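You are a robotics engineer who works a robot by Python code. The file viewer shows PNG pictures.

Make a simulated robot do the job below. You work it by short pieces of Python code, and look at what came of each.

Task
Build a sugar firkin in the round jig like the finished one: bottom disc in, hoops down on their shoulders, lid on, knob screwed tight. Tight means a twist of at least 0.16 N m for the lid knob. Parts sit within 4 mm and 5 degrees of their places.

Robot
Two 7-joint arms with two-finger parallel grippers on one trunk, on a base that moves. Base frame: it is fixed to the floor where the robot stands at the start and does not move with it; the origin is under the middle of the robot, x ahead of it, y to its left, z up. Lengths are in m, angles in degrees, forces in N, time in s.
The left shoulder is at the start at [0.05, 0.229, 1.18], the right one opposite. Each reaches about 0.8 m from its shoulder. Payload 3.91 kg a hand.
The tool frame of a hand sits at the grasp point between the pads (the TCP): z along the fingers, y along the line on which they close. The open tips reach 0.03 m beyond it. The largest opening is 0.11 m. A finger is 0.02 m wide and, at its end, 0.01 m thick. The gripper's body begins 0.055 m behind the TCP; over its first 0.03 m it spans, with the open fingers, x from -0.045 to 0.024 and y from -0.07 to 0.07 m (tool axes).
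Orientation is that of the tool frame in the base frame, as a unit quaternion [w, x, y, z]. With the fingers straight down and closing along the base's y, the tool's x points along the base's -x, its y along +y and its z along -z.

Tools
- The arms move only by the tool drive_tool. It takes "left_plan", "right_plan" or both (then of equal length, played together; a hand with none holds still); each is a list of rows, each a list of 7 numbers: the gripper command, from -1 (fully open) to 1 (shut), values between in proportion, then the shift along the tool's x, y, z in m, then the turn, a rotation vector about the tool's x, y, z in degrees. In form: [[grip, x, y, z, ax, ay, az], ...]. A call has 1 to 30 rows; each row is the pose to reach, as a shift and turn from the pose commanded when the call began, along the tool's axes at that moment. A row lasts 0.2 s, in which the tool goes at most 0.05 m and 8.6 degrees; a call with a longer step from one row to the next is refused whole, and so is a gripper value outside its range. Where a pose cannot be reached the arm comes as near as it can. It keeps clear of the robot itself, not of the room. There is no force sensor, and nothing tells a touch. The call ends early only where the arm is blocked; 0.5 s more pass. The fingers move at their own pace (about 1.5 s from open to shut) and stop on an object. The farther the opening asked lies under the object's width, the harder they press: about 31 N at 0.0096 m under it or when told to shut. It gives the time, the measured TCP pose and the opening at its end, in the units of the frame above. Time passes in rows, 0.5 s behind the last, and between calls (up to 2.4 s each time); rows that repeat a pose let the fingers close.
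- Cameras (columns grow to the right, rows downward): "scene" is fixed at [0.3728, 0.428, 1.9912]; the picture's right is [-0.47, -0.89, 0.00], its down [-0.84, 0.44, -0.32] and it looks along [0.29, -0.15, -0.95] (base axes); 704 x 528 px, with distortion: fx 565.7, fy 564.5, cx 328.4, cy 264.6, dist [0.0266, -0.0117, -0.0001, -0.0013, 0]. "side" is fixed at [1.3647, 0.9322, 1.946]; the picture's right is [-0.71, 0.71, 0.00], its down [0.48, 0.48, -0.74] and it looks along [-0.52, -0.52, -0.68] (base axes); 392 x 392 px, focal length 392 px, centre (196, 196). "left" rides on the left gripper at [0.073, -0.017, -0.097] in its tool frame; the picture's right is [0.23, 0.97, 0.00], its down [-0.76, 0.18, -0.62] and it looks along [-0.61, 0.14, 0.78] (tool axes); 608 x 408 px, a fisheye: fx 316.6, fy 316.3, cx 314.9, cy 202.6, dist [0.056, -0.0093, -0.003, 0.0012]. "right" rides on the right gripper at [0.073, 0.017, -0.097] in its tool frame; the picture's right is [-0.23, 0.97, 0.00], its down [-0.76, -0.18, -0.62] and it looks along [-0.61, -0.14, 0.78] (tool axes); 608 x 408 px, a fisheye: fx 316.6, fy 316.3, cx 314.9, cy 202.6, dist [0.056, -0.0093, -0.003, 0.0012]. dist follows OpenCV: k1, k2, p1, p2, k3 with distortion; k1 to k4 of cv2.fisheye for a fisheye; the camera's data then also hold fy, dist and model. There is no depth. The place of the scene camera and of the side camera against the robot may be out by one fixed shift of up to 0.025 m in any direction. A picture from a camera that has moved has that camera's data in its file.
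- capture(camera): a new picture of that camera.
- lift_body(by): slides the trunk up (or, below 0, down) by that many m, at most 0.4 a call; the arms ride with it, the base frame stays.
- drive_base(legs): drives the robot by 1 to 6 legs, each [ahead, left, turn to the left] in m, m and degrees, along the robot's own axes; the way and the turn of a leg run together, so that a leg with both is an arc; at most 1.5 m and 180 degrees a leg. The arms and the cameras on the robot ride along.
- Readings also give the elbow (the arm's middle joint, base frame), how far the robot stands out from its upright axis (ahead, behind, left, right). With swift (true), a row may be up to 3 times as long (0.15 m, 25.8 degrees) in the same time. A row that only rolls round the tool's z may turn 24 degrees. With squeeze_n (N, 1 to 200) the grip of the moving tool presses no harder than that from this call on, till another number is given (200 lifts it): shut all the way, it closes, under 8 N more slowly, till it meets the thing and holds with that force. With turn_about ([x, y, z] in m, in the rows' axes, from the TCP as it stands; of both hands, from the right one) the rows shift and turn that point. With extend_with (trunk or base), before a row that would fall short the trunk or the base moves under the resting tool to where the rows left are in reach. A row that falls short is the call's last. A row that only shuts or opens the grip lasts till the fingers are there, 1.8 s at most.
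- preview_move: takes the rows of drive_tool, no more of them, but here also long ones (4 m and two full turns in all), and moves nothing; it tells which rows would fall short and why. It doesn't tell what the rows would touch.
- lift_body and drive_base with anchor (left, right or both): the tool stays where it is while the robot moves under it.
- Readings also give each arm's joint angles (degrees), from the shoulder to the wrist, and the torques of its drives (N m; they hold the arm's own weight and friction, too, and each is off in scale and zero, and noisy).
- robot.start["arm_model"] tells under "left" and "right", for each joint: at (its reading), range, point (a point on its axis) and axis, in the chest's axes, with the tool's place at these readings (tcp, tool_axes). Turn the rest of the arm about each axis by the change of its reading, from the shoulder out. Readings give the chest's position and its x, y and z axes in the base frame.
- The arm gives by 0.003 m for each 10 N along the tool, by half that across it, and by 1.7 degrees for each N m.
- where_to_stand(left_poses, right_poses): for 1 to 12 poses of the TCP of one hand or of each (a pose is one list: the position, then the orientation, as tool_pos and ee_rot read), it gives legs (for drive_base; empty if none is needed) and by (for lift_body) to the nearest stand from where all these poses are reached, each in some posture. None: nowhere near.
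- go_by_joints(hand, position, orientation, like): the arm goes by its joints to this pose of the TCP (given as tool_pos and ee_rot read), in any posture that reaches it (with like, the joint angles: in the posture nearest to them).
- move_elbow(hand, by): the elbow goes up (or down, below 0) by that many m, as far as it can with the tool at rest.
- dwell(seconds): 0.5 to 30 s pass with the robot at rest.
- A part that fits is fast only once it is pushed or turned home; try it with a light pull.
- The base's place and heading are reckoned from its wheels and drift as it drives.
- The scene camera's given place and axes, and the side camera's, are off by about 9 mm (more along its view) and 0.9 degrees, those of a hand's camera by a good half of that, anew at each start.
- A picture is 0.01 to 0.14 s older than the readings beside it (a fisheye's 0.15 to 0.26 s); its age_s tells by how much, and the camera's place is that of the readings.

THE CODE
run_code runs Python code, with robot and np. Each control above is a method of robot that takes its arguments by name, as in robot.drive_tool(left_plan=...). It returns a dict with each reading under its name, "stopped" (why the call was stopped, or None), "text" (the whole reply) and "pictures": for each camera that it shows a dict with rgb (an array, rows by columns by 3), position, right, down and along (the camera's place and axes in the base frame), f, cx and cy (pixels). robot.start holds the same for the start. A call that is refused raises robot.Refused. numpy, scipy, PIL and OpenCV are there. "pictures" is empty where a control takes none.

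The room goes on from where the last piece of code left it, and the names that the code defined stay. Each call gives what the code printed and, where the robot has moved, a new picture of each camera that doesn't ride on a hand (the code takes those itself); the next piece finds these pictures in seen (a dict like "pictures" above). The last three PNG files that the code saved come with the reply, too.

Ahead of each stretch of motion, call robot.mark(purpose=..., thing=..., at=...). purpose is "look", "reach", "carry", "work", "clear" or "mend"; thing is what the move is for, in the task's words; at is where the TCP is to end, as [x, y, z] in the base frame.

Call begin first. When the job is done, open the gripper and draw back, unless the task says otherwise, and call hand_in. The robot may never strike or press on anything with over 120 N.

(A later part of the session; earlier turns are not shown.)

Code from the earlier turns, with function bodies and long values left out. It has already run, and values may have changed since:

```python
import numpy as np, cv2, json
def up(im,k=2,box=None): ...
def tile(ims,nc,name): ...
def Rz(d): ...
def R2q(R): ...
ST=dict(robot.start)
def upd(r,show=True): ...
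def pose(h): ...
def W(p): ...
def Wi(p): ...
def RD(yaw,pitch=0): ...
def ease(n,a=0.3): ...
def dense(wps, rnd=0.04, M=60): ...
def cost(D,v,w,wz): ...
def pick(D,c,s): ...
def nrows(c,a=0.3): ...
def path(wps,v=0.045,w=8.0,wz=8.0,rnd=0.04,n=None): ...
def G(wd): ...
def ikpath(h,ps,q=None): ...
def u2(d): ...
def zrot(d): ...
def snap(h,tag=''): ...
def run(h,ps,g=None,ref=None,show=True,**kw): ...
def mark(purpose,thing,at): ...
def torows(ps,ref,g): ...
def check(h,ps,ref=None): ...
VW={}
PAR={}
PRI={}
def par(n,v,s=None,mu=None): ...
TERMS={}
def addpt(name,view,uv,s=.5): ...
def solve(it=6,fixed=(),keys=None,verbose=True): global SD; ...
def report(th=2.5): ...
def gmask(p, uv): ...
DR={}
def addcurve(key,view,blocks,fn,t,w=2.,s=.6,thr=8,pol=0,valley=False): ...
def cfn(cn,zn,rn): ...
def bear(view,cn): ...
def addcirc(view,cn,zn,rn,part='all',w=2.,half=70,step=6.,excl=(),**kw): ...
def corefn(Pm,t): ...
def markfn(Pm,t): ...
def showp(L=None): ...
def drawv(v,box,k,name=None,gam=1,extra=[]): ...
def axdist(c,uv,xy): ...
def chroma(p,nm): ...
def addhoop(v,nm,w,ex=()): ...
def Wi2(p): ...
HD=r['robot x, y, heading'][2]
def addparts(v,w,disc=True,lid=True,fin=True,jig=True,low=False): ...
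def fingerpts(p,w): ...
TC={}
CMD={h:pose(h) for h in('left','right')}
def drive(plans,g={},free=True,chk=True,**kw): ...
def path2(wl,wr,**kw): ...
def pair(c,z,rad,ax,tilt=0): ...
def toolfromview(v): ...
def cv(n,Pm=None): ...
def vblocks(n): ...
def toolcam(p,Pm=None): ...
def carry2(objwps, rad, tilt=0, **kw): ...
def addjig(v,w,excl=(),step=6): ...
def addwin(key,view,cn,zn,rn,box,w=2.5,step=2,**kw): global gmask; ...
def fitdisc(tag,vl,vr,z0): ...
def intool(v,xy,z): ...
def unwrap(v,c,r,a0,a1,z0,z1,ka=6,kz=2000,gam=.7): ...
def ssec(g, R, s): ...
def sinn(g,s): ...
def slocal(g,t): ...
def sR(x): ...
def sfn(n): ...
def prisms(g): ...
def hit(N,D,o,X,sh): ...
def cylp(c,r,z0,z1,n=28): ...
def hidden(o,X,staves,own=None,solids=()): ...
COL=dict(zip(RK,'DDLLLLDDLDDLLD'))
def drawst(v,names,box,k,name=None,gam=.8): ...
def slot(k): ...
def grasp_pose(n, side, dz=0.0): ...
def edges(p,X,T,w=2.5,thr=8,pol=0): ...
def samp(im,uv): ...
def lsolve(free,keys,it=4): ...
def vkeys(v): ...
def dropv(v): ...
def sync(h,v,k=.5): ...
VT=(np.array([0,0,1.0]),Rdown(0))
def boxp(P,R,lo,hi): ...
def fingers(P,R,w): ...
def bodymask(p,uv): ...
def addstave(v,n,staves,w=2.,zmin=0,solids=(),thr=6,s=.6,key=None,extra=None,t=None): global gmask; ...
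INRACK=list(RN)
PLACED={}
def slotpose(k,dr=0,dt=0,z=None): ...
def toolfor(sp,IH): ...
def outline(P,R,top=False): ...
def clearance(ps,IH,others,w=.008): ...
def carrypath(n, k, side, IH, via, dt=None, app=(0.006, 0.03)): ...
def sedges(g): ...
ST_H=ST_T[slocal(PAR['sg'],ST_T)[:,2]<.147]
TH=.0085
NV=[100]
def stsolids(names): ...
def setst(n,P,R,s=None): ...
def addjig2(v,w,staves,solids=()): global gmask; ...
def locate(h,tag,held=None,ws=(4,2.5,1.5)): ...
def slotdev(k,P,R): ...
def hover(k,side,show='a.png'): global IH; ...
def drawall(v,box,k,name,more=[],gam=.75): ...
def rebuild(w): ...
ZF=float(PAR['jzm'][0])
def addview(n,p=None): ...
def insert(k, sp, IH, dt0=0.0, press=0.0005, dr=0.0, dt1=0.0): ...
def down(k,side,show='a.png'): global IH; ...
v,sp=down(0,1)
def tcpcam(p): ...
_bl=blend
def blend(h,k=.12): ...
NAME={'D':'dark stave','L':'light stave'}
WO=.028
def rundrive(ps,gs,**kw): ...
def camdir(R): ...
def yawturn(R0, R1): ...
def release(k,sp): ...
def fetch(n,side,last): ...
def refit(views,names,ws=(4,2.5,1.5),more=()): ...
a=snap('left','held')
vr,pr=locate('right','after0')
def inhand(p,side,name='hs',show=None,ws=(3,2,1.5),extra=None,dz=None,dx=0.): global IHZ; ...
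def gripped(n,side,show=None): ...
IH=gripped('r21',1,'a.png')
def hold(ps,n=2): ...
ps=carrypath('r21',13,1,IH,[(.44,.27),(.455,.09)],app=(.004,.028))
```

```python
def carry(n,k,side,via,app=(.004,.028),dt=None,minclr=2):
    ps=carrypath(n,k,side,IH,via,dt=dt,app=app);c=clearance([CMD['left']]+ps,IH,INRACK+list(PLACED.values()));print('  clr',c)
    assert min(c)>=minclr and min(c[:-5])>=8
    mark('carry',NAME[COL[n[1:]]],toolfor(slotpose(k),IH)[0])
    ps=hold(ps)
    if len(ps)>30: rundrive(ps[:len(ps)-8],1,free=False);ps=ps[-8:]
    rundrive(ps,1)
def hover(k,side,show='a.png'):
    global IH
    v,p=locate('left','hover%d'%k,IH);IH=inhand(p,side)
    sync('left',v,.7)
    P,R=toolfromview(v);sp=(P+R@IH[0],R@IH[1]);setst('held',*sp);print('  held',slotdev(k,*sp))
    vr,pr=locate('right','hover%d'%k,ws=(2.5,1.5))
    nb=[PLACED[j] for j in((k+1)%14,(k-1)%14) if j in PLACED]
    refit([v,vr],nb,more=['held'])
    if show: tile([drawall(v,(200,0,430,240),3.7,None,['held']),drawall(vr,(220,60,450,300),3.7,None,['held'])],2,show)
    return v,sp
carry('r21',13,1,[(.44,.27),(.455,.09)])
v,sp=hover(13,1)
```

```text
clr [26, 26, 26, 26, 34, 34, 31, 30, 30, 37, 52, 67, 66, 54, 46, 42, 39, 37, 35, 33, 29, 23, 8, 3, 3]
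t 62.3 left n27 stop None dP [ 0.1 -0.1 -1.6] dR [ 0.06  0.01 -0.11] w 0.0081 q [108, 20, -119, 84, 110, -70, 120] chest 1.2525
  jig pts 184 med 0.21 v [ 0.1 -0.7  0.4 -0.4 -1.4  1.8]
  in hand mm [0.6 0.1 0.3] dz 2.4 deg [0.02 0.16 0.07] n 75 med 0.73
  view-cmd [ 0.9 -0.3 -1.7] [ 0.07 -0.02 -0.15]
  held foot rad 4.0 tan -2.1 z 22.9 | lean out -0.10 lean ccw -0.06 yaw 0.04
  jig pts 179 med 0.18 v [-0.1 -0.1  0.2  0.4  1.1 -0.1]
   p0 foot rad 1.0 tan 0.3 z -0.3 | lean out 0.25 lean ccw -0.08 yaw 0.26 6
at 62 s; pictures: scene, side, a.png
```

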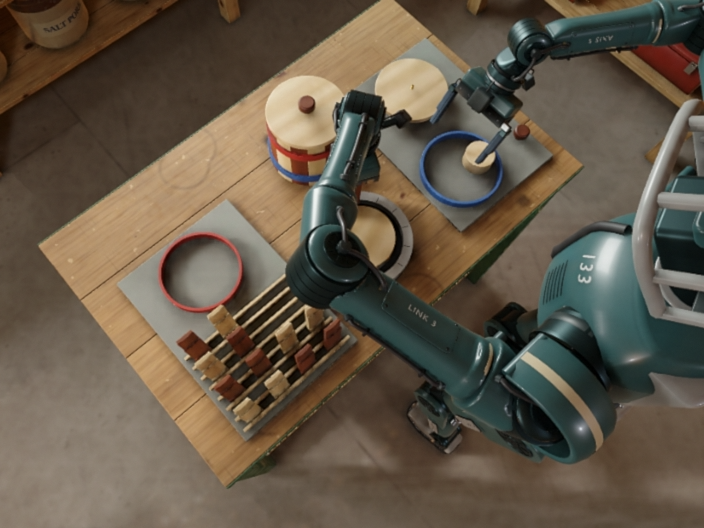

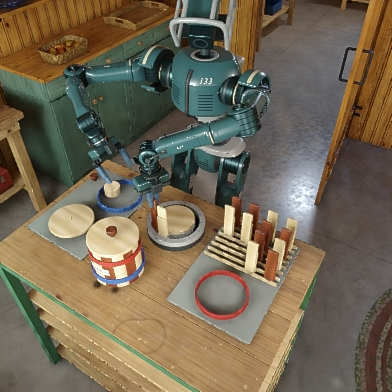

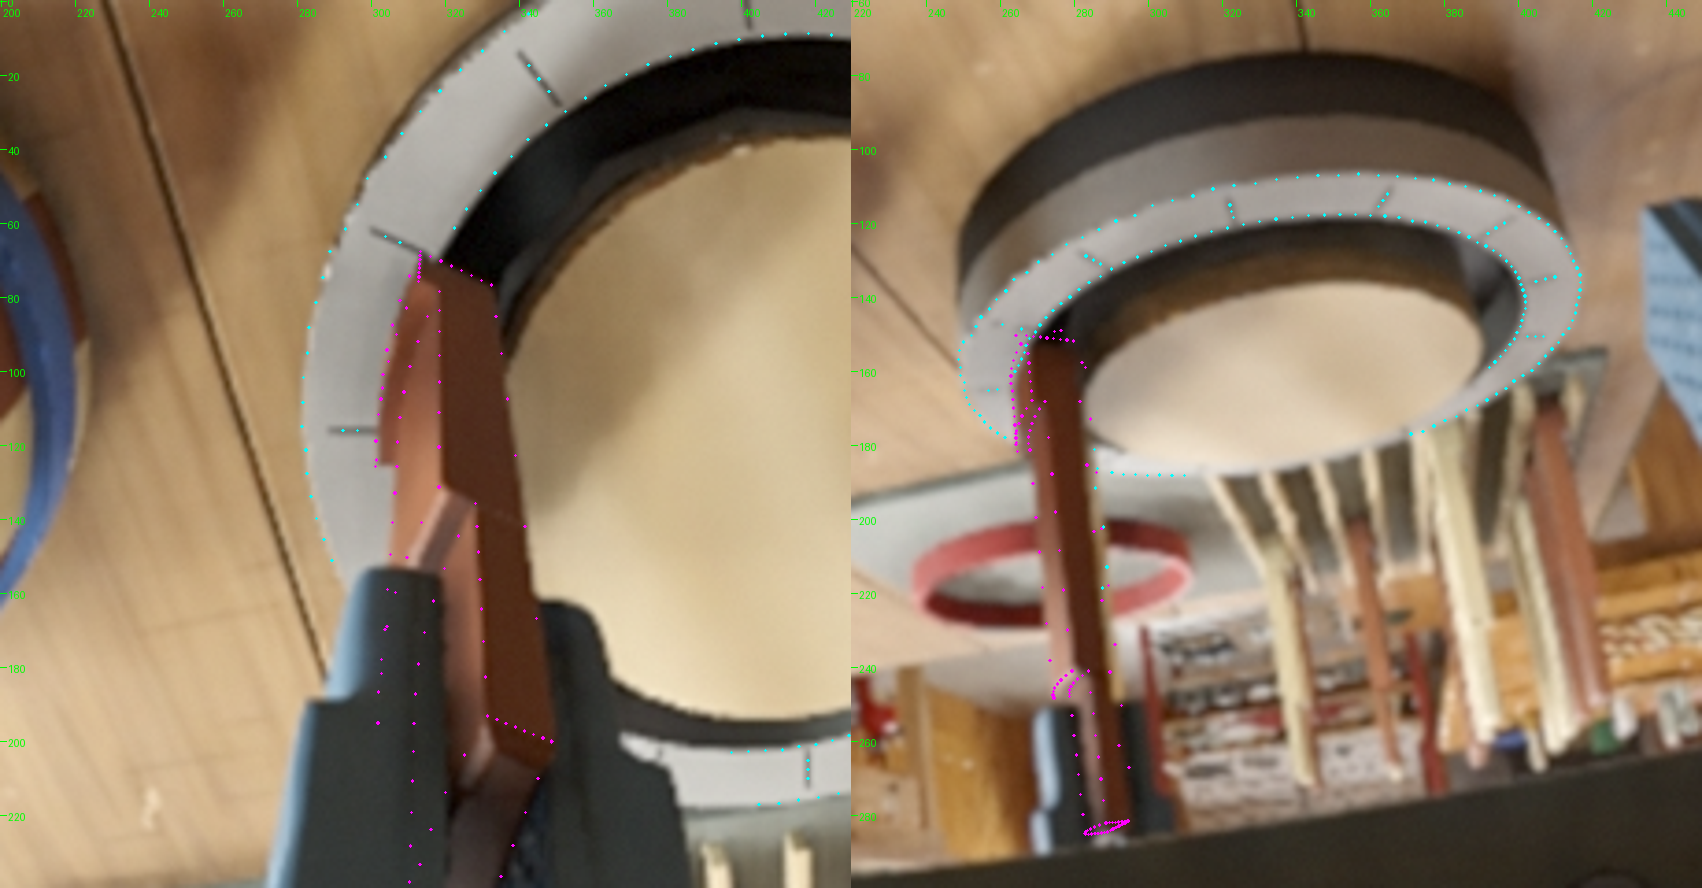

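```python
def seat(k,side,sp,dt0=None,dt1=0.,show='a.png',dr=0.):
    dt0=-side*.0011 if dt0 is None else dt0
    ps=insert(k,sp,IH,dt0=dt0,dt1=dt1,press=.0006,dr=dr);tq0=np.array(ST['left_joint torques'])
    rundrive(hold(ps,1),1,free=False);print('  dtq',np.array(ST['left_joint torques'])-tq0)
    v,p=locate('left','down%d'%k,IH)
    IH2=inhand(p,side,extra=lambda X:X[:,2]>VT[0][2]-.123)
    P,R=toolfromview(v);sp=(P+R@(IH[0]+IH2[0])/2,R@IH2[1]);setst('held',*sp);print('  down',slotdev(k,*sp))
    Pc,Rc_=CMD['left'];print('  view-cmd',((P-Pc)*1e3).round(1))
    vr,pr=locate('right','down%d'%k,ws=(2.5,1.5))
    if show: tile([drawall(v,(200,0,430,240),3.7,None,['held']),drawall(vr,(220,60,450,300),3.7,None,['held'])],2,show)
    return v,sp
v,sp=seat(13,1,sp)
```

```text
t 64.2 left n9 stop None dP [ 0.3 -0.8  2.2] dR [ 0.05 -0.08  0.05] w 0.0081 q [106, 20, -121, 84, 109, -68, 121] chest 1.2529
  dtq [-0.3  -0.44 -0.05 -0.56  0.01 -0.05 -0.1 ]
  jig pts 186 med 0.2 v [ 0.7 -0.1  0.5  0.1  0.1  1.8]
  in hand mm [0.4 0.2 0.3] dz 2.4 deg [0.01 0.19 0.15] n 57 med 0.52
  down foot rad 0.5 tan 0.3 z 1.3 | lean out -0.16 lean ccw 0.02 yaw -0.06
  view-cmd [0.4 0.1 1.4]
  jig pts 182 med 0.17 v [ 0.2  0.  -0.1  0.4  0.7 -0.4]
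at 64 s; pictures: scene, side, a.png
```

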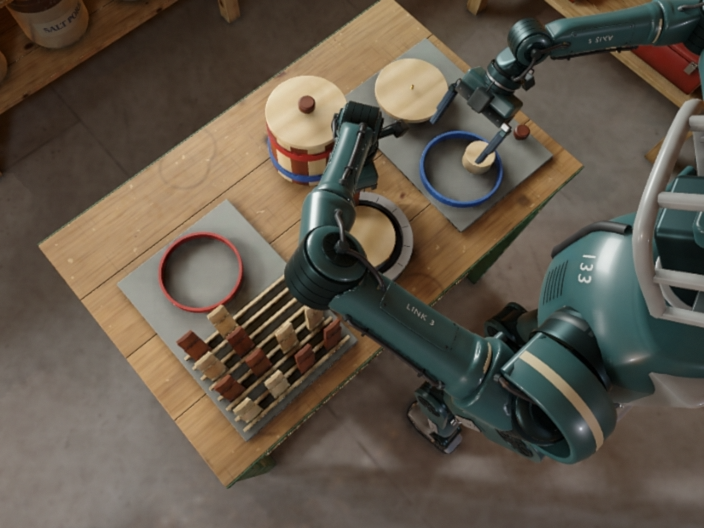

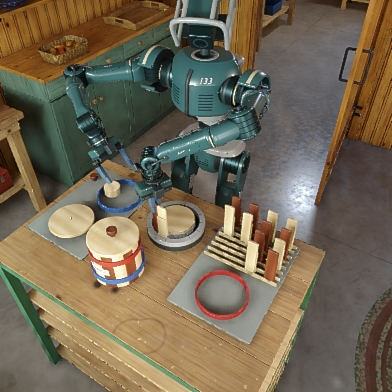

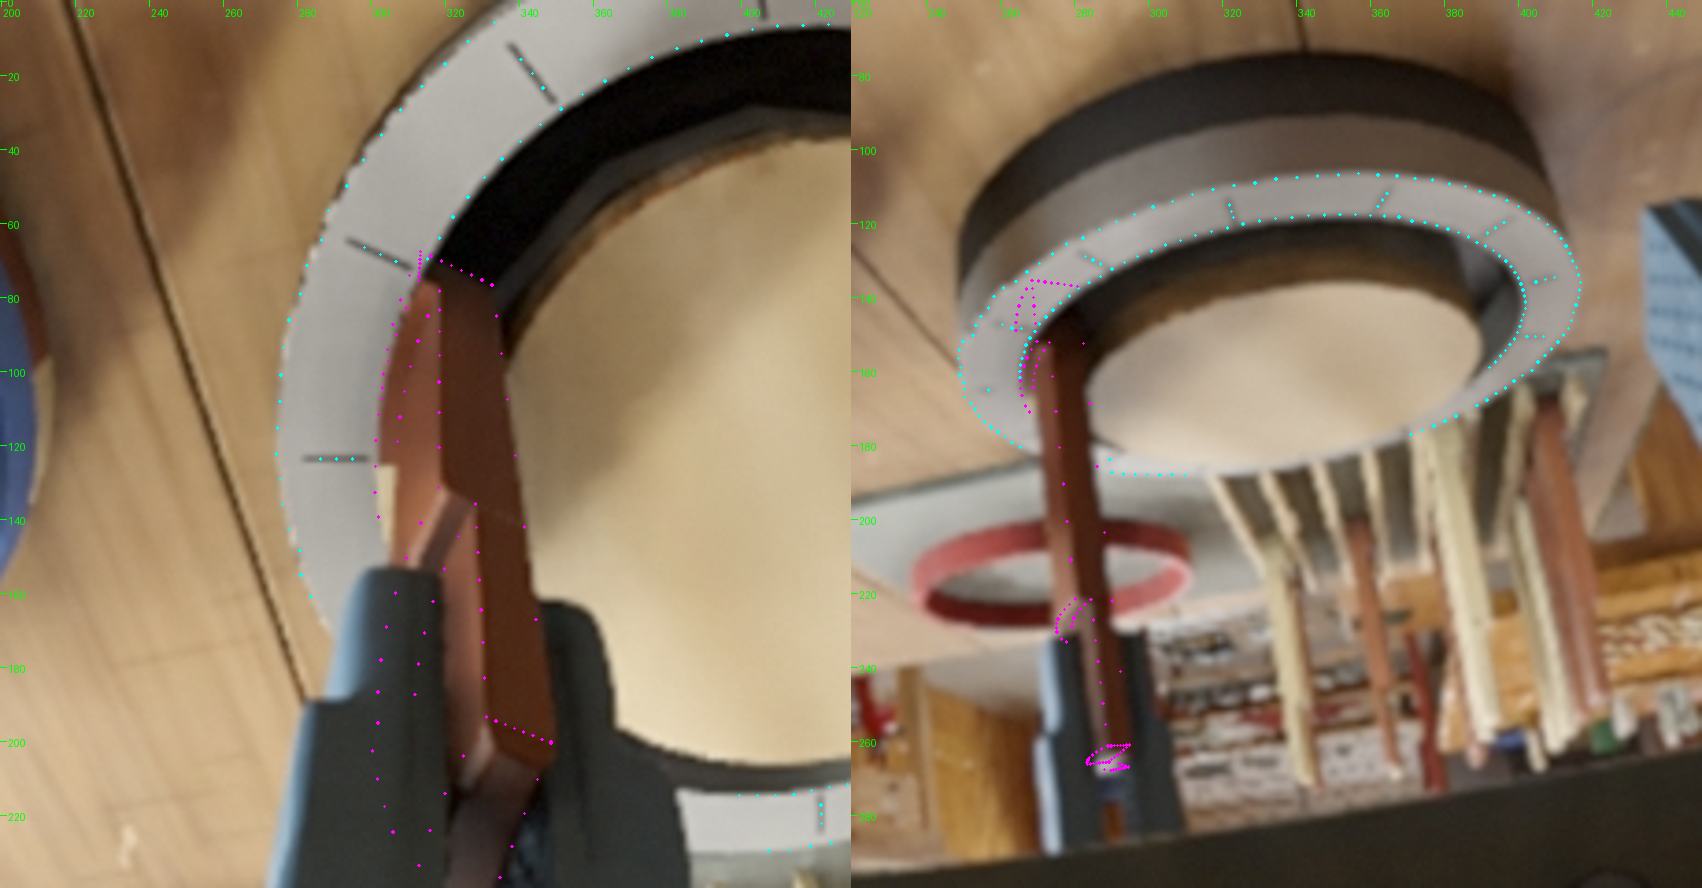

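```python
def seat(k,side,sp,dt0=None,dt1=0.,show='a.png',dr=-.0002):
    dt0=-side*.0012 if dt0 is None else dt0
    ps=insert(k,sp,IH,dt0=dt0,dt1=dt1,press=.001,dr=dr);tq0=np.array(ST['left_joint torques'])
    rundrive(hold(ps,1),1,free=False);print('  dtq',np.array(ST['left_joint torques'])-tq0)
    v,p=locate('left','down%d'%k,IH)
    IH2=inhand(p,side,extra=lambda X:X[:,2]>VT[0][2]-.123)
    P,R=toolfromview(v);sp=(P+R@(IH[0]+IH2[0])/2,R@IH2[1]);setst('held',*sp);print('  down',slotdev(k,*sp))
    Pc,Rc_=CMD['left'];print('  view-cmd',((P-Pc)*1e3).round(1))
    vr,pr=locate('right','down%d'%k,ws=(2.5,1.5))
    if show: tile([drawall(v,(200,0,430,240),3.7,None,['held']),drawall(vr,(220,60,450,300),3.7,None,['held'])],2,show)
    return v,sp
def release(k,sp):
    n='p%d'%k;setst(n,np.r_[sp[0][:2],ZF],Rz(np.degrees(np.arctan2(sp[1][1,0],sp[1][0,0]))),s=[.001,.001,.0005,.01,.01,.005]);PLACED[k]=n
def fetch(n,side,last):
    P0_,R0=CMD['left'];Pg,Rg=grasp_pose(n,side);zt=max(P0_[2],Pg[2])+.052;dy=yawturn(R0,Rg)
    w1=(np.r_[P0_[:2],zt],R0);w2=(np.r_[Pg[:2],zt-.008],Rg,zrot(dy))
    ends=lambda p:.022 if p[2]<zt-.02 else .045
    ps=path([CMD['left'],w1,w2,(Pg,Rg)],v=ends,w=8.4,wz=8.4,rnd=.012)
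    c=clearance([CMD['left']]+ps,None,INRACK+list(PLACED.values()),WO);print('  rows',len(ps),'clr',min(c));assert min(c)>=4
    mark('clear',last,w1[0]);rundrive([CMD['left']],G(WO),chk=False,free=False)
    mark('reach',NAME[COL[n[1:]]],Pg)
    if len(ps)>29:
        rundrive(path([CMD['left'],w1,w2],v=ends,w=8.4,wz=8.4,rnd=.012),G(WO))
        ps=path([CMD['left'],(Pg+[0,0,.02],Rg),(Pg,Rg)],v=.022,rnd=.01)
    rundrive(ps+[ps[-1]],[G(WO)]*len(ps)+[1])
    INRACK.remove(n)
JR=Wi([*PAR['jig'],0])[:2];print(JR)
release(13,sp)
fetch('r10',1,'dark stave');IH=gripped('r10',1)
carry('r10',12,1,[(.385,.27),(.44,.09)])
v,sp=hover(12,1)
```

```text
[0.4439 0.1314]
  rows 25 clr 7
t 65.0 left n1 stop None dP [ 0.3 -0.9  2.3] dR [ 0.03 -0.25  0.3 ] w 0.028 q [106, 20, -121, 84, 109, -68, 121] chest 1.2529
t 71.1 left n26 stop None dP [-1.  -1.9  0.5] dR [-0.07 -0.09 -0.07] w 0.0081 q [106, 70, -119, 119, 88, -75, -41] chest 1.2573
  width 0.0081 pts 103 36 v [ 0.3 -1.1 -0.5  0.6 -2.   1.3] sd [0.2 0.4 0.2 1.3 0.9 1. ]
  view-cmd [-0.7 -0.7 -0.5] [-0.07 -0.01  0.1 ]
  in hand mm [-0.5  0.9 -0.2] dz 0.5 deg [ 0.03  0.4  -0.19] n 66 med 0.56
  clr [25, 25, 25, 25, 33, 33, 39, 54, 73, 92, 92, 83, 74, 61, 49, 39, 31, 28, 23, 8, 3, 3]
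t 76.1 left n24 stop None dP [-0.8 -0.6 -0.1] dR [ 0.29 -0.11 -0.04] w 0.0081 q [107, 19, -116, 88, 108, -71, 101] chest 1.256
  jig pts 183 med 0.19 v [-0.2 -0.9  1.  -0.5  0.9 -0.7]
  in hand mm [-0.8  0.1 -0.2] dz 0.5 deg [-0.02  0.26 -0.19] n 67 med 0.57
  view-cmd [-0.4 -0.6 -1.3] [ 0.13 -0.02  0.12]
  held foot rad 3.1 tan -2.7 z 23.1 | lean out -0.06 lean ccw -0.16 yaw 0.06
  jig pts 166 med 0.2 v [ 0.1 -0.   0.3  0.6  0.7 -0.3]
   p13 foot rad 0.7 tan 0.3 z -0.2 | lean out 0.06 lean ccw -0.29 yaw 0.16 28
at 76 s; pictures: scene, side, a.png
```

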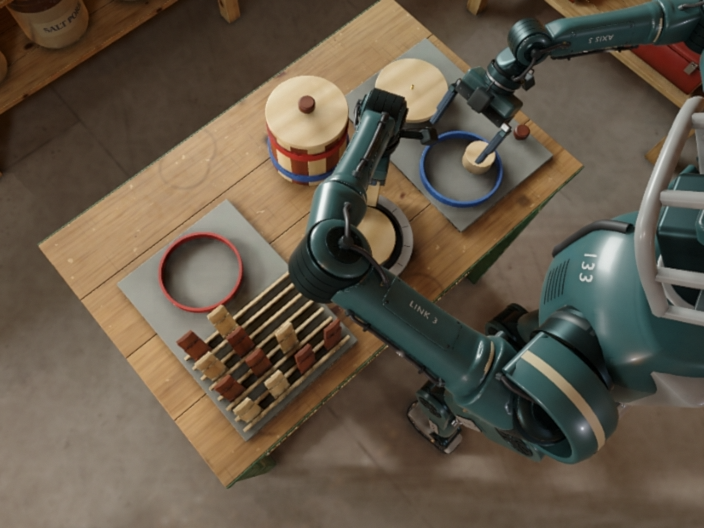

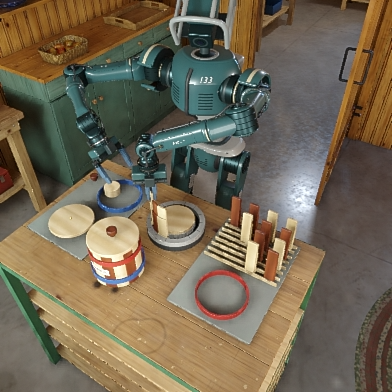

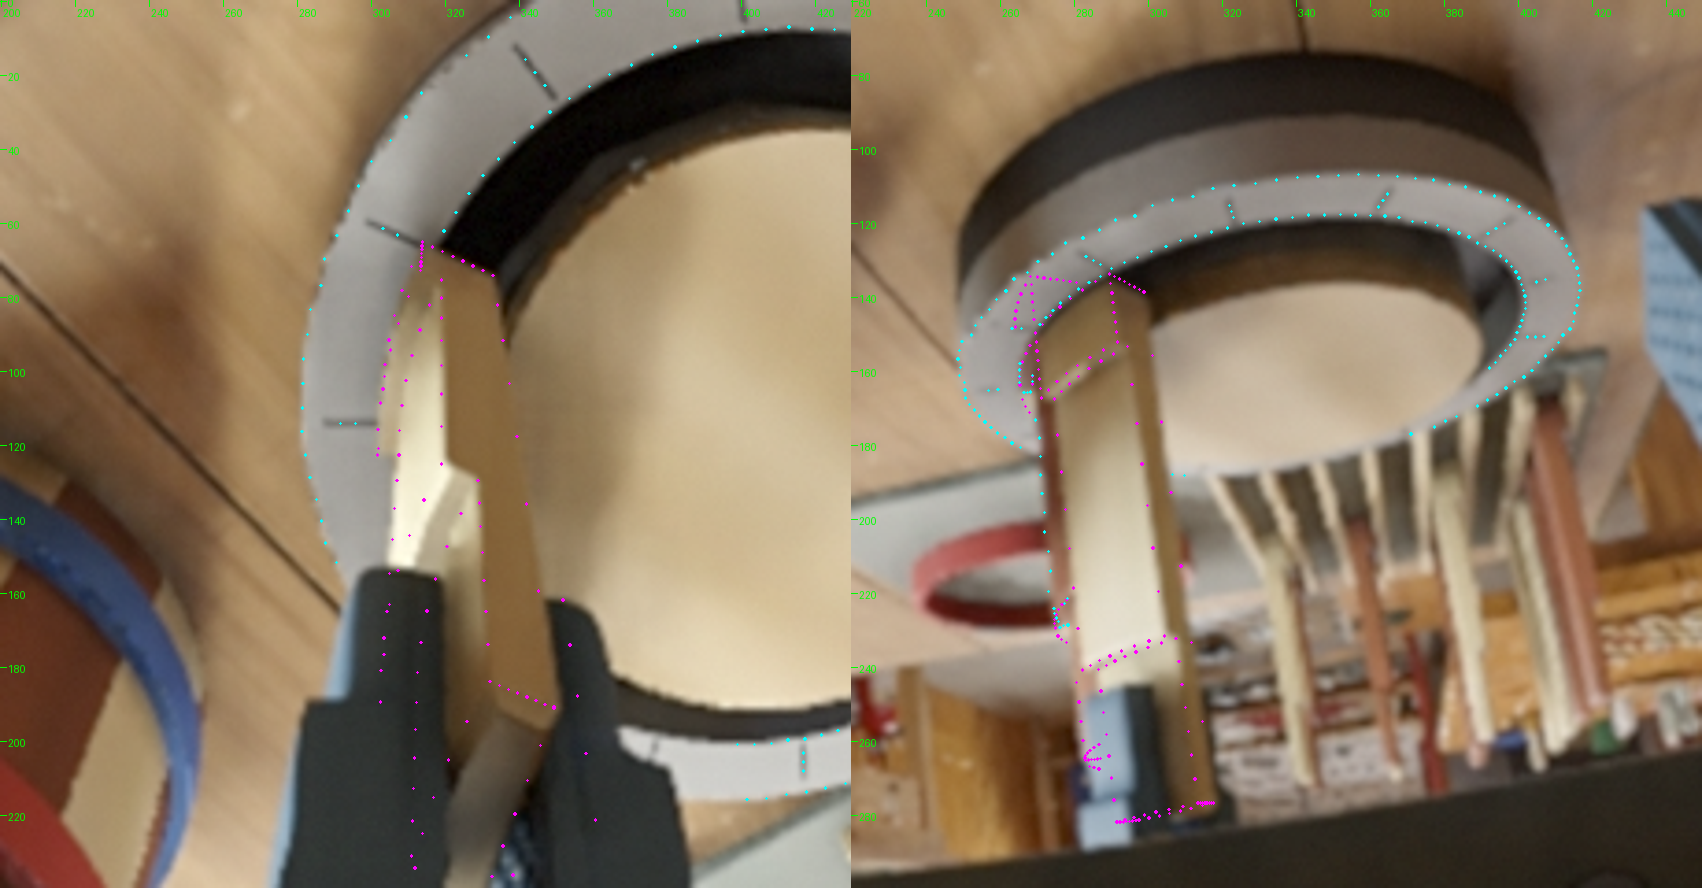

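```python
def okdown(k,sp):
    P0_,R0=slotpose(k);d=R0.T@(sp[0]-P0_)*1e3
    assert abs(d[0])<1.6 and abs(d[1])<1.2 and -2<d[2]<2.6,d
def nextone(kprev,sideprev,n,k,side,via,**kw):
    global sp,IH,v
    v,sp=seat(kprev,sideprev,sp,show='b.png');okdown(kprev,sp);release(kprev,sp)
    fetch(n,side,'dark stave' if kprev%2 else 'light stave');IH=gripped(n,side)
    assert COL[n[1:]]==('D' if k%2 else 'L') and .006<ST['left_width']<.011
    carry(n,k,side,via,**kw);v,sp=hover(k,side)
nextone(12,1,'r00',11,1,[(.33,.27),(.40,.085)])
```

```text
t 77.9 left n9 stop None dP [ 1.1 -0.2  2. ] dR [ 0.09 -0.17 -0.06] w 0.0081 q [104, 19, -117, 88, 106, -69, 101] chest 1.256
  dtq [-0.6  -0.49 -0.25 -0.21  0.09 -0.02 -0.02]
  jig pts 180 med 0.21 v [ 0.7 -0.2  0.2 -0.7 -0.1  2.1]
  in hand mm [-1.1  0.  -0. ] dz 0.5 deg [ 0.02  0.18 -0.07] n 53 med 0.48
  down foot rad 0.1 tan 0.9 z 1.2 | lean out -0.13 lean ccw 0.05 yaw 0.07
  view-cmd [0.5 0.5 1.8]
  jig pts 168 med 0.2 v [ 0.1 -0.1  0.   0.4  0.6  0.1]
  rows 22 clr 6
t 78.7 left n1 stop None dP [ 1.1 -0.2  2. ] dR [ 0.09 -0.17 -0.06] w 0.028 q [104, 19, -117, 88, 106, -69, 101] chest 1.256
t 84.2 left n23 stop None dP [-0.2 -0.1  2.8] dR [ 0.09 -0.07  0.09] w 0.0078 q [107, 79, -120, 130, 84, -78, -38] chest 1.2559
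  width 0.0078 pts 106 44 v [-0.  -1.4  1.1 -1.7 -1.3 -0.9] sd [0.2 0.3 0.2 1.  1.  1.1]
  view-cmd [-0.1  0.4  0.6] [-0.1  -0.03  0.16]
  in hand mm [ 0.  -0.2  0. ] dz -0.8 deg [-0.11 -0.04 -0.04] n 53 med 0.56
  clr [29, 29, 29, 29, 49, 75, 98, 99, 99, 99, 99, 82, 65, 50, 36, 24, 8, 4, 4]
t 88.5 left n21 stop None dP [ 0.7 -0.7  0.5] dR [-0.08  0.17 -0.07] w 0.0078 q [107, 19, -114, 94, 106, -72, 82] chest 1.2553
  jig pts 183 med 0.15 v [ 0.3 -0.4  1.7  0.5 -0.2  0.3]
  in hand mm [ 0.5 -0.1 -0.1] dz -0.8 deg [ 0.06  0.02 -0.27] n 74 med 0.38
  view-cmd [ 0.8  0.6 -1.2] [ 0.09  0.23 -0.1 ]
  held foot rad 1.9 tan -0.9 z 23.2 | lean out 0.25 lean ccw -0.05 yaw 0.06
  jig pts 155 med 0.2 v [ 0.1 -0.1  0.2  0.5  0.5  0. ]
   p12 foot rad 0.5 tan 0.6 z -0.4 | lean out 0.33 lean ccw -0.32 yaw 0.07 15
at 89 s; pictures: scene, side, b.png, a.png
```

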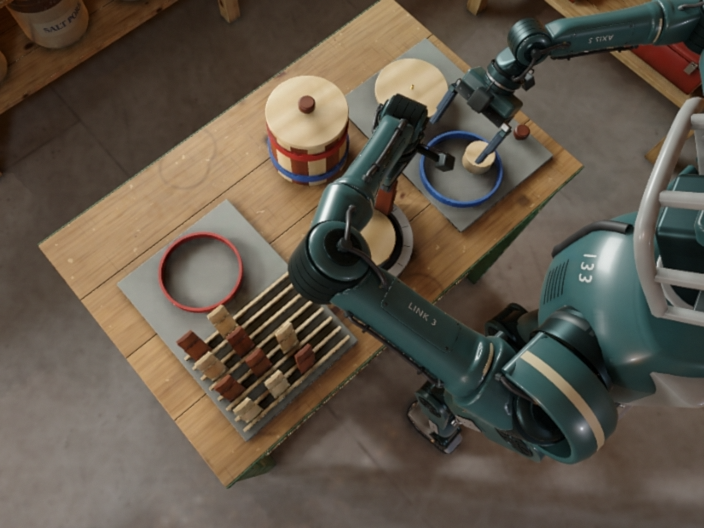

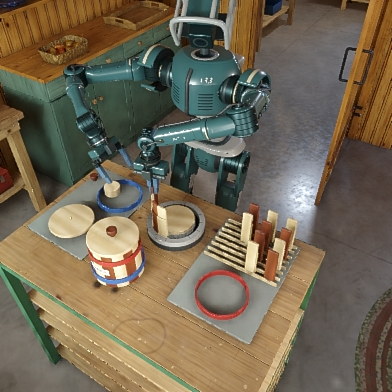

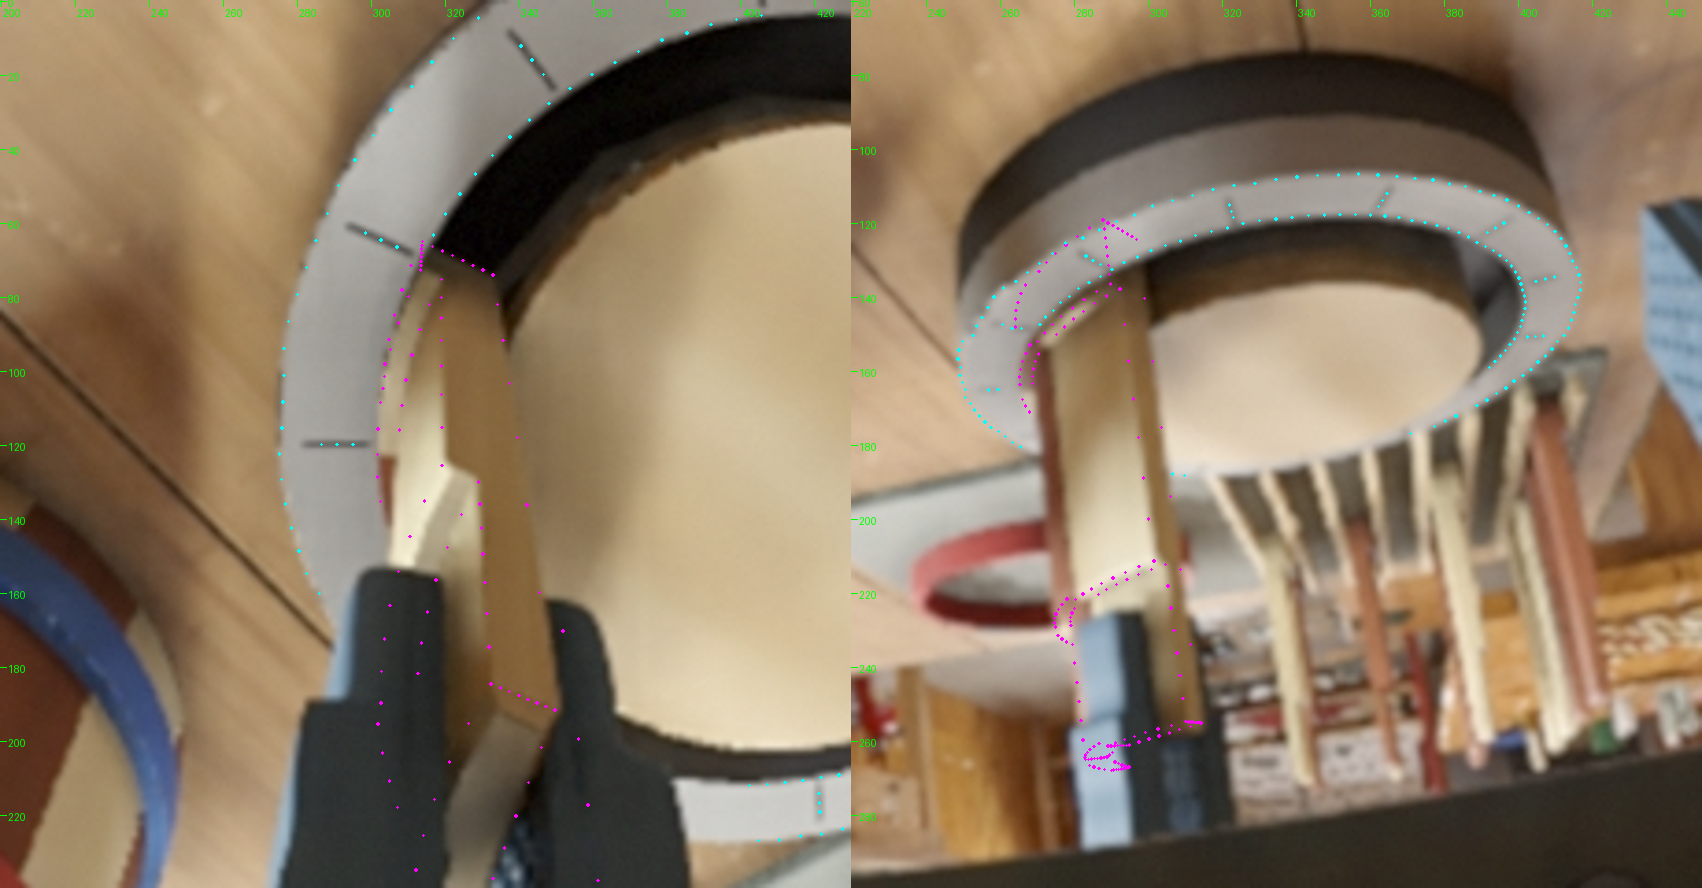

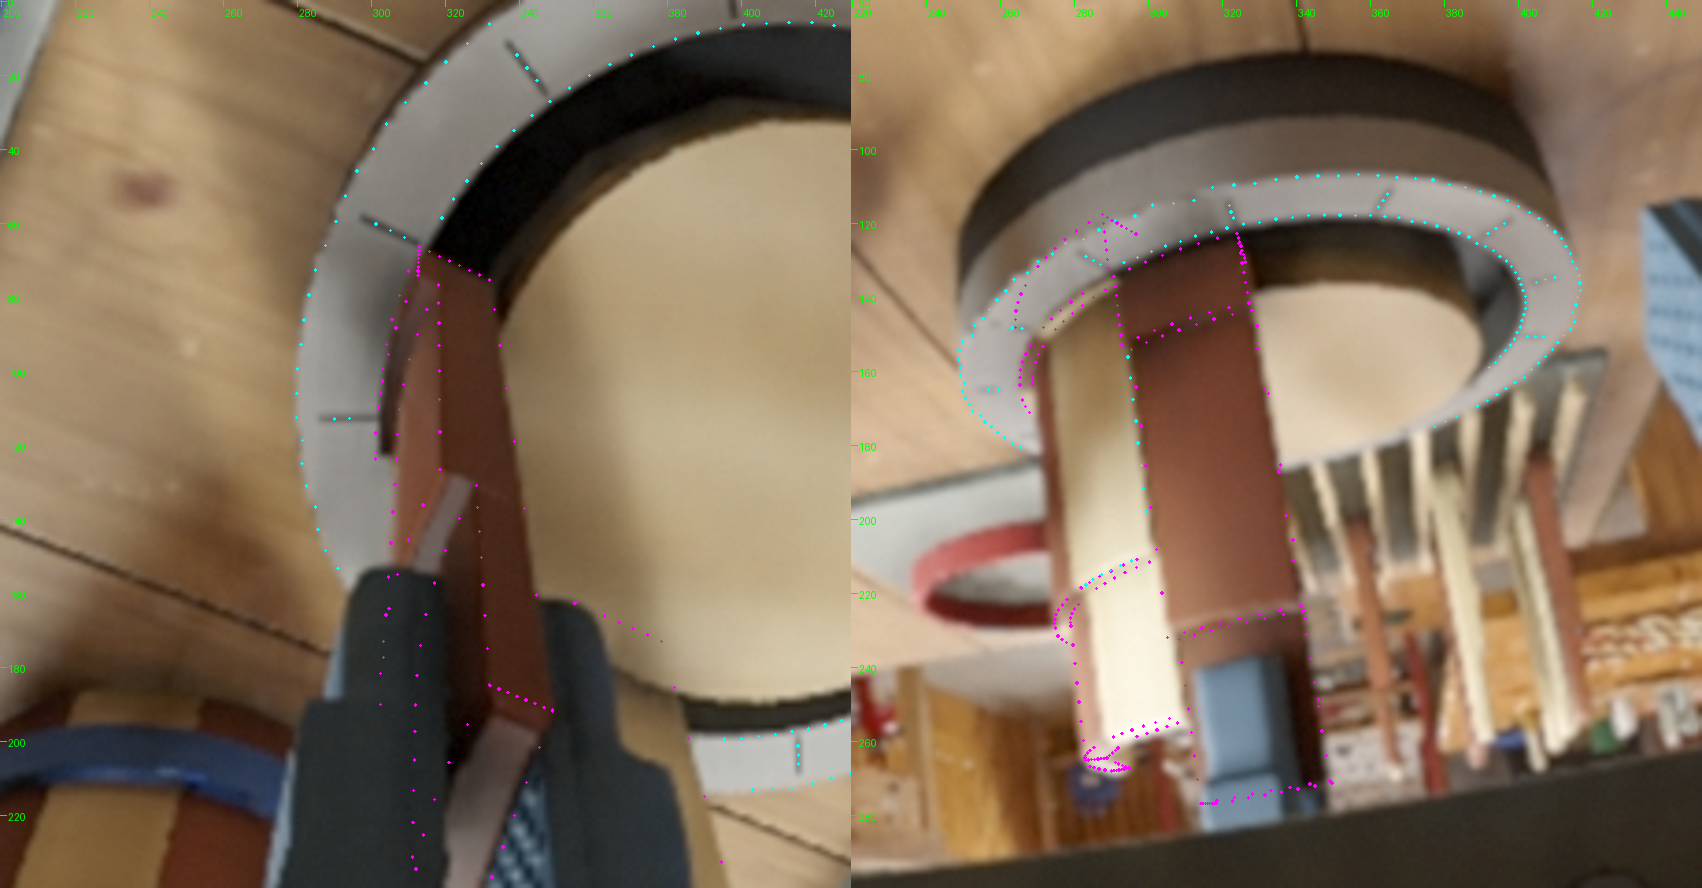

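```python
_seat=seat
def seat(k,side,sp,dt1=None,**kw): return _seat(k,side,sp,dt1=-side*.0003 if dt1 is None else dt1,**kw)
nextone(11,1,'r11',10,1,[(.385,.30),(.39,.12)])
```

```text
t 90.4 left n9 stop None dP [-1.2 -0.9  2.2] dR [ 0.08 -0.31 -0.04] w 0.0078 q [104, 20, -115, 94, 103, -70, 82] chest 1.2553
  dtq [-0.75 -0.87  0.06 -0.51 -0.02  0.07 -0.06]
  jig pts 183 med 0.18 v [ 0.4  0.3 -0.2 -0.2 -0.3  0.5]
  in hand mm [ 0.3 -0.1  0.2] dz -0.8 deg [ 0.11  0.06 -0.24] n 57 med 0.42
  down foot rad 0.4 tan 0.2 z 1.9 | lean out -0.20 lean ccw -0.33 yaw 0.09
  view-cmd [-0.1 -0.   2.4]
  jig pts 156 med 0.21 v [ 0.1 -0.1  0.2  0.8  0.5  0. ]
  rows 19 clr 8
t 91.2 left n1 stop None dP [-1.6 -0.8  2.1] dR [ 0.08 -0.31 -0.04] w 0.0278 q [104, 20, -115, 94, 103, -70, 82] chest 1.2553
t 96.1 left n20 stop None dP [-0.3 -0.4  4.1] dR [-0.16 -0.02 -0.23] w 0.0081 q [110, 79, -121, 114, 89, -78, -55] chest 1.2544
  width 0.0081 pts 175 0 v [ 0.1 -0.3 -1.  -1.4 -3.1  0.5] sd [0.2 0.2 0.2 1.3 1.1 0.9]
  view-cmd [0.  0.7 3. ] [-0.3   0.23 -0.21]
  in hand mm [ 0.7  0.2 -0.2] dz -2.6 deg [ 0.03  0.16 -0.21] n 75 med 0.44
  clr [26, 26, 26, 26, 35, 39, 63, 95, 99, 99, 72, 47, 32, 22, 7, 3, 3]
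t 100.0 left n19 stop None dP [ 0.7 -0.3 -3.4] dR [ 0.16 -0.55  0.35] w 0.0081 q [106, 22, -111, 103, 102, -73, 64] chest 1.2555
  jig pts 169 med 0.2 v [ 0.3 -0.7  0.3  1.1 -1.1  1.4]
  in hand mm [ 0.6  0.1 -0.1] dz -2.6 deg [-0.06  0.17 -0.22] n 77 med 0.69
  view-cmd [ 0.4 -0.5 -3.7] [ 0.1  -0.37  0.27]
  held foot rad 2.8 tan -0.5 z 20.4 | lean out 0.12 lean ccw -0.45 yaw 0.22
  jig pts 147 med 0.23 v [ 0.  -0.   0.2  0.9  0.7  0.2]
   p11 foot rad 3.3 tan -0.2 z -0.3 | lean out 0.17 lean ccw 0.04 yaw 0.13 36
at 100 s; pictures: scene, side, b.png, a.png
```

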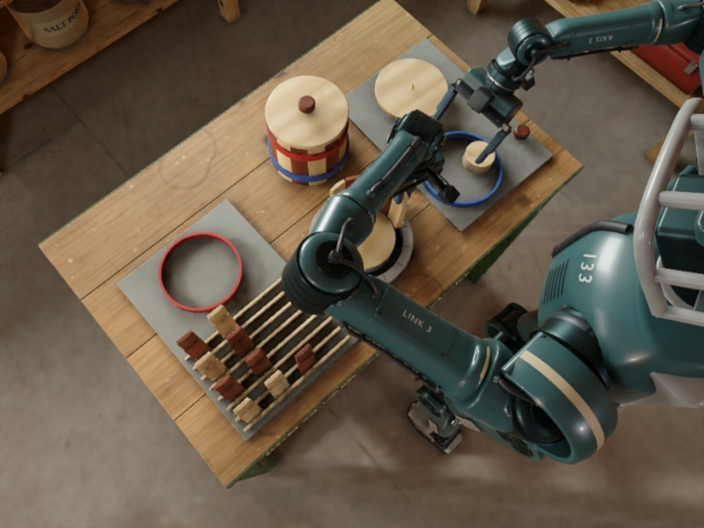

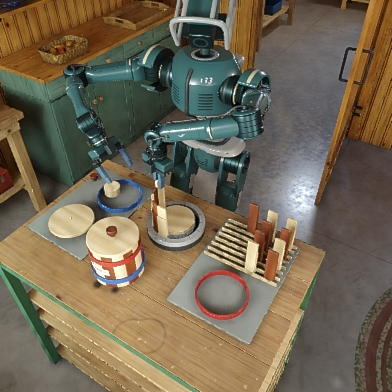

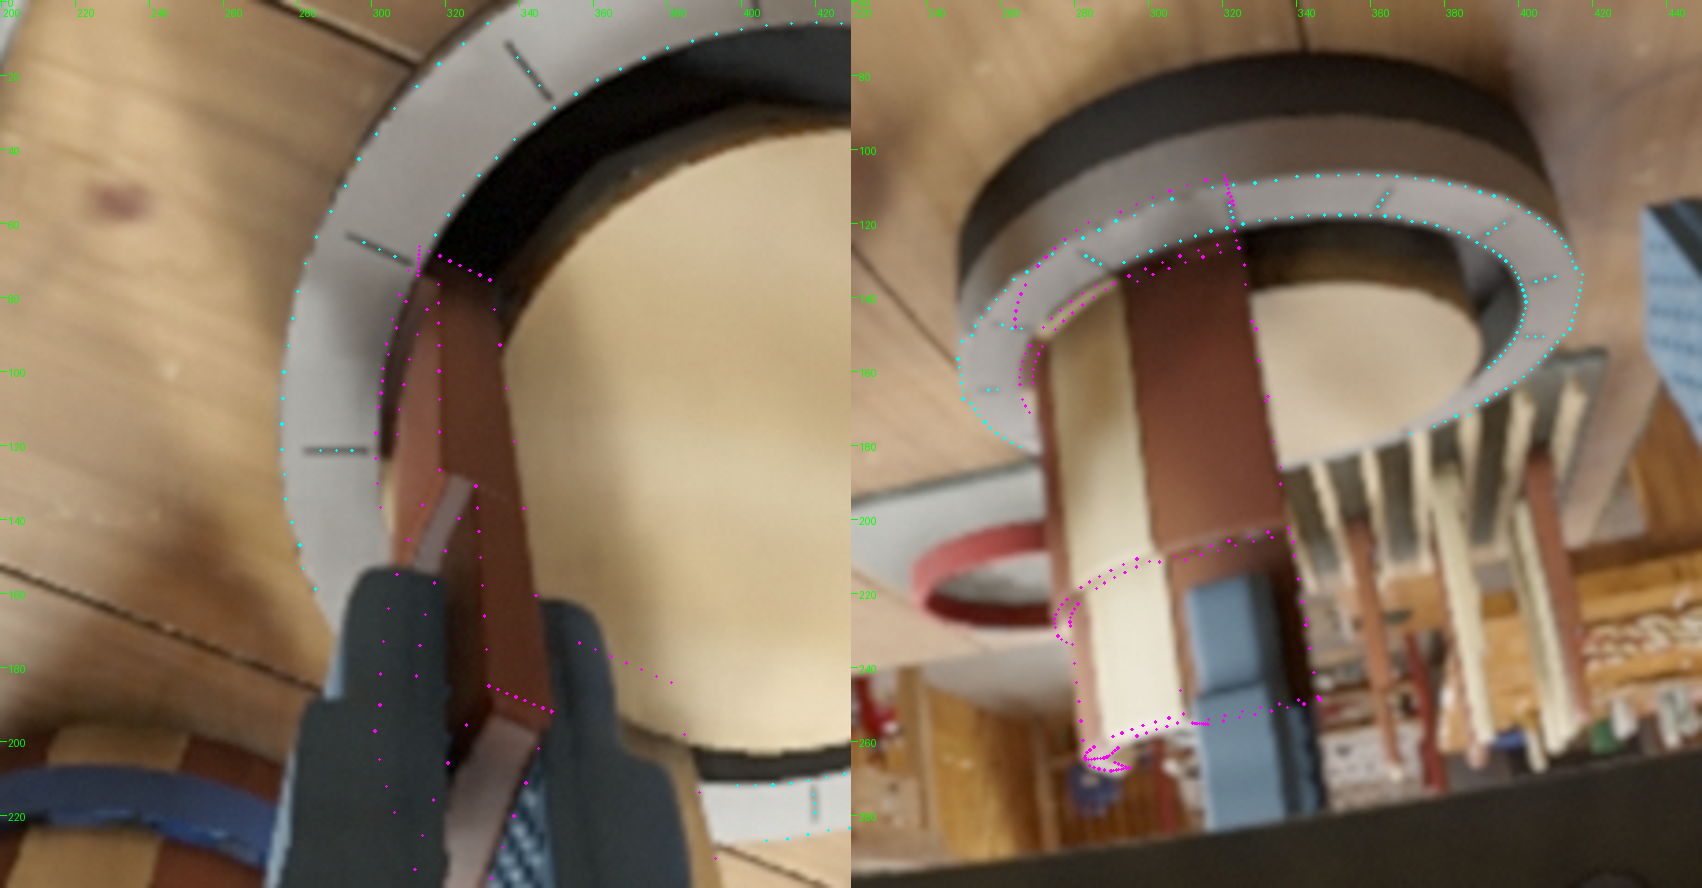

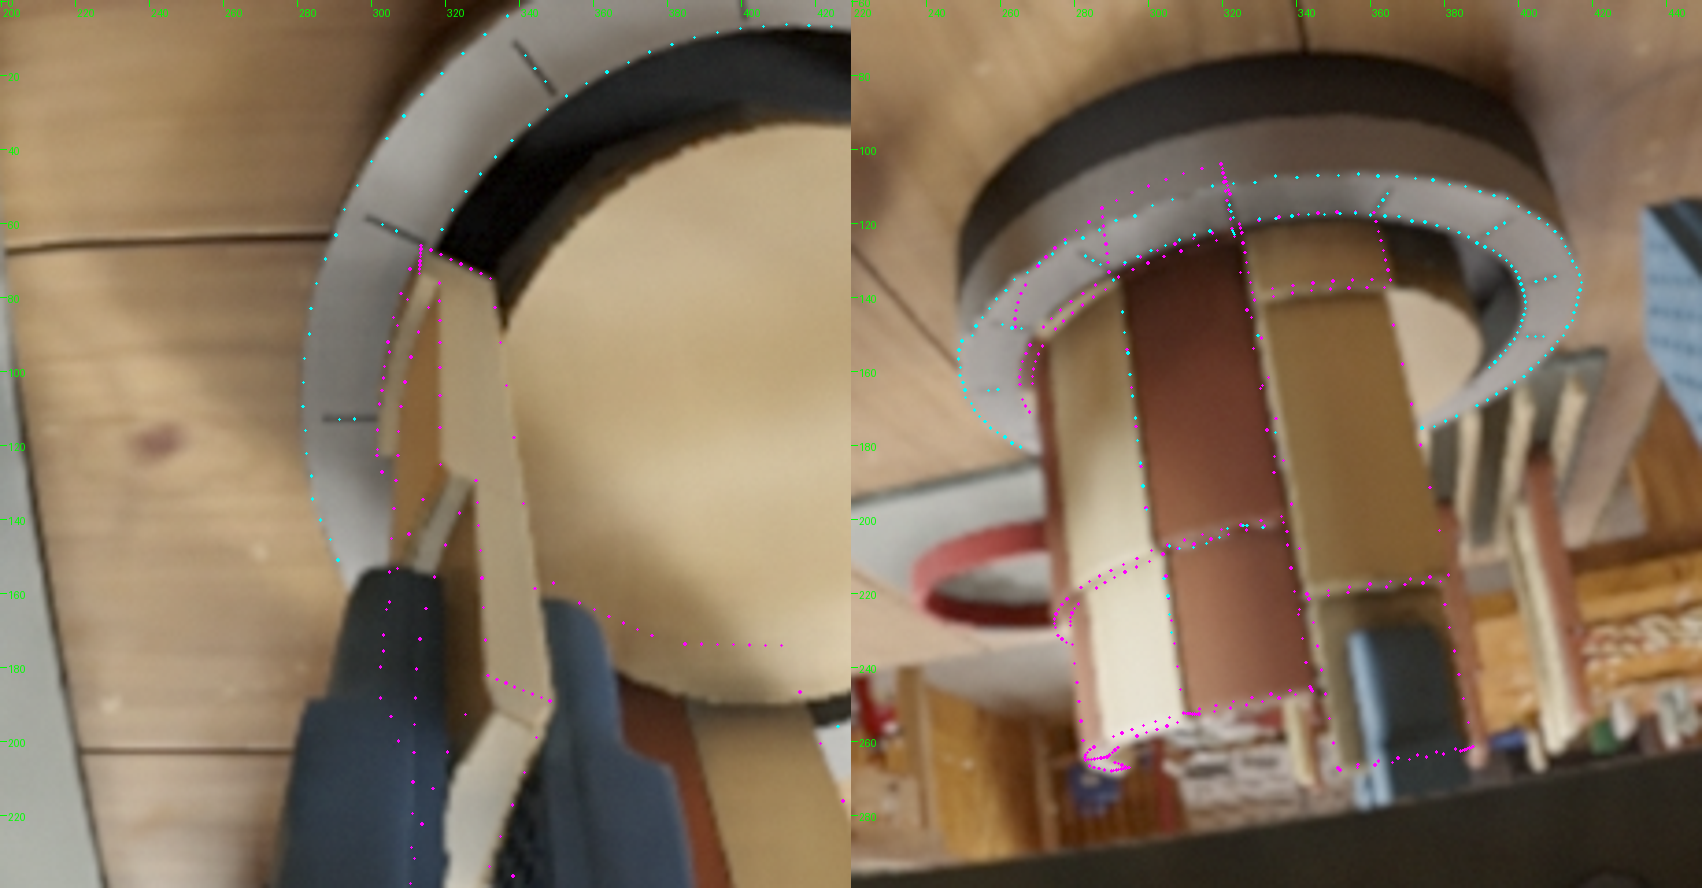

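```python
def release(k,sp):
    n='p%d'%k;setst(n,np.r_[sp[0][:2],ZF],Rz(np.degrees(np.arctan2(sp[1][1,0],sp[1][0,0]))),s=[.0004,.0004,.001,.006,.01,.005]);PLACED[k]=n
PAR['p11']=PRI['p11'][0].copy();ZH=.9105
def gripped(n,side,show=None):
    p=snap('left','held '+n);NV[0]+=1;v='L%d'%NV[0];addview(v,p);m=0
    for w in(4,2.5,1.5):
        m=sum(addstave(v,x,INRACK+[n],w,zmin=.882,t=ST_H,s=1.) for x in INRACK)
        m2=addjig2(v,w,INRACK+[n]+list(PLACED.values()));lsolve(['v_'+v],vkeys(v))
    P,R=toolfromview(v);print('  width',ST['left_width'],'pts',m,m2,'view-cmd',((P-CMD['left'][0])*1e3).round(1))
    z=P[2] if m+m2>60 else (P[2]+CMD['left'][0][2])/2
    return inhand(p,side,dz=PAR['zb'][0]+PAR['sg'][7]-.005-z,show=show)
def fetch(n,side,last):
    P0_,R0=CMD['left'];Pg,Rg=grasp_pose(n,side);zt=max(P0_[2],Pg[2])+.052;dy=yawturn(R0,Rg)
    w1=(np.r_[P0_[:2],zt],R0);w2=(np.r_[Pg[:2],zt-.008],Rg,zrot(dy))
    ends=lambda p:.012 if np.linalg.norm(p-Pg)<.015 else .022 if p[2]<zt-.02 else .045
    ps=path([CMD['left'],w1,w2,(Pg,Rg)],v=ends,w=8.4,wz=8.4,rnd=.012)
    c=clearance([CMD['left']]+ps,None,INRACK+list(PLACED.values()),WO);print('  rows',len(ps),'clr',min(c));assert min(c)>=4
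    mark('clear',last,w1[0]);rundrive([CMD['left']],G(WO),chk=False,free=False)
    mark('reach',NAME[COL[n[1:]]],Pg)
    if len(ps)>28:
        rundrive(path([CMD['left'],w1,w2],v=ends,w=8.4,wz=8.4,rnd=.012),G(WO))
        ps=path([CMD['left'],(Pg+[0,0,.02],Rg),(Pg,Rg)],v=ends,rnd=.01)
    rundrive(ps+[ps[-1]]*2,[G(WO)]*(len(ps)+1)+[1],free=False)
    INRACK.remove(n)
def okdown(k,sp):
    P0_,R0=slotpose(k);d=R0.T@(sp[0]-P0_)*1e3
    assert abs(d[0])<1.6 and abs(d[1])<1.3 and -2<d[2]<3,d
nextone(10,1,'r01',9,1,[(.33,.30),(.355,.14)])
```

```text
t 102.3 left n9 stop None dP [ 0.5 -0.6  0.8] dR [ 0.08  0.12 -0.35] w 0.0081 q [104, 22, -112, 102, 100, -71, 62] chest 1.2555
  dtq [-0.32 -0.11  0.5   0.5   0.06 -0.09 -0.01]
  jig pts 169 med 0.2 v [ 1.1 -0.6  1.1  0.1 -1.9  2.2]
  in hand mm [ 0.1 -0.1  0. ] dz -2.6 deg [-0.03  0.06 -0.02] n 42 med 0.71
  down foot rad -0.2 tan -0.9 z -1.1 | lean out -0.21 lean ccw 0.41 yaw -0.29
  view-cmd [ 0.3  0.2 -1.2]
  jig pts 146 med 0.23 v [ 0.  -0.   0.3  0.9  0.6  0.1]
  rows 17 clr 7
t 102.8 left n1 stop None dP [ 0.6 -0.7  0.8] dR [ 0.08  0.12 -0.35] w 0.0279 q [104, 22, -112, 102, 100, -71, 62] chest 1.2555
t 107.3 left n19 stop None dP [1.4 1.4 1.5] dR [-0.09  0.07 -0.14] w 0.008 q [105, 89, -116, 124, 84, -81, -54] chest 1.2578
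  width 0.008 pts 135 0 view-cmd [1.6 1.7 2.1]
  in hand mm [1.6 0.  0.1] dz -2.1 deg [-0.1   0.06  0.05] n 58 med 0.54
  clr [30, 30, 30, 30, 50, 90, 99, 99, 99, 72, 39, 22, 7, 2, 2]
t 110.8 left n17 stop None dP [0.8 0.  1.1] dR [ 0.01  0.27 -0.28] w 0.008 q [107, 27, -110, 111, 100, -74, 42] chest 1.2532
  jig pts 151 med 0.16 v [ 0.6 -0.9  1.1  0.9 -2.2  1.6]
  in hand mm [ 2.2  0.1 -0. ] dz -2.1 deg [-0.31  0.12 -0.19] n 76 med 0.54
  view-cmd [ 0.9  0.1 -0.5] [-0.2   0.19 -0.19]
  held foot rad 2.7 tan -0.8 z 25.0 | lean out -0.21 lean ccw -0.12 yaw -0.42
  jig pts 126 med 0.3 v [0.1 0.1 0.4 1.  0.6 0.2]
   p10 foot rad -0.2 tan -0.7 z -1.5 | lean out -0.48 lean ccw 0.32 yaw -0.27 31
at 111 s; pictures: scene, side, b.png, a.png
```

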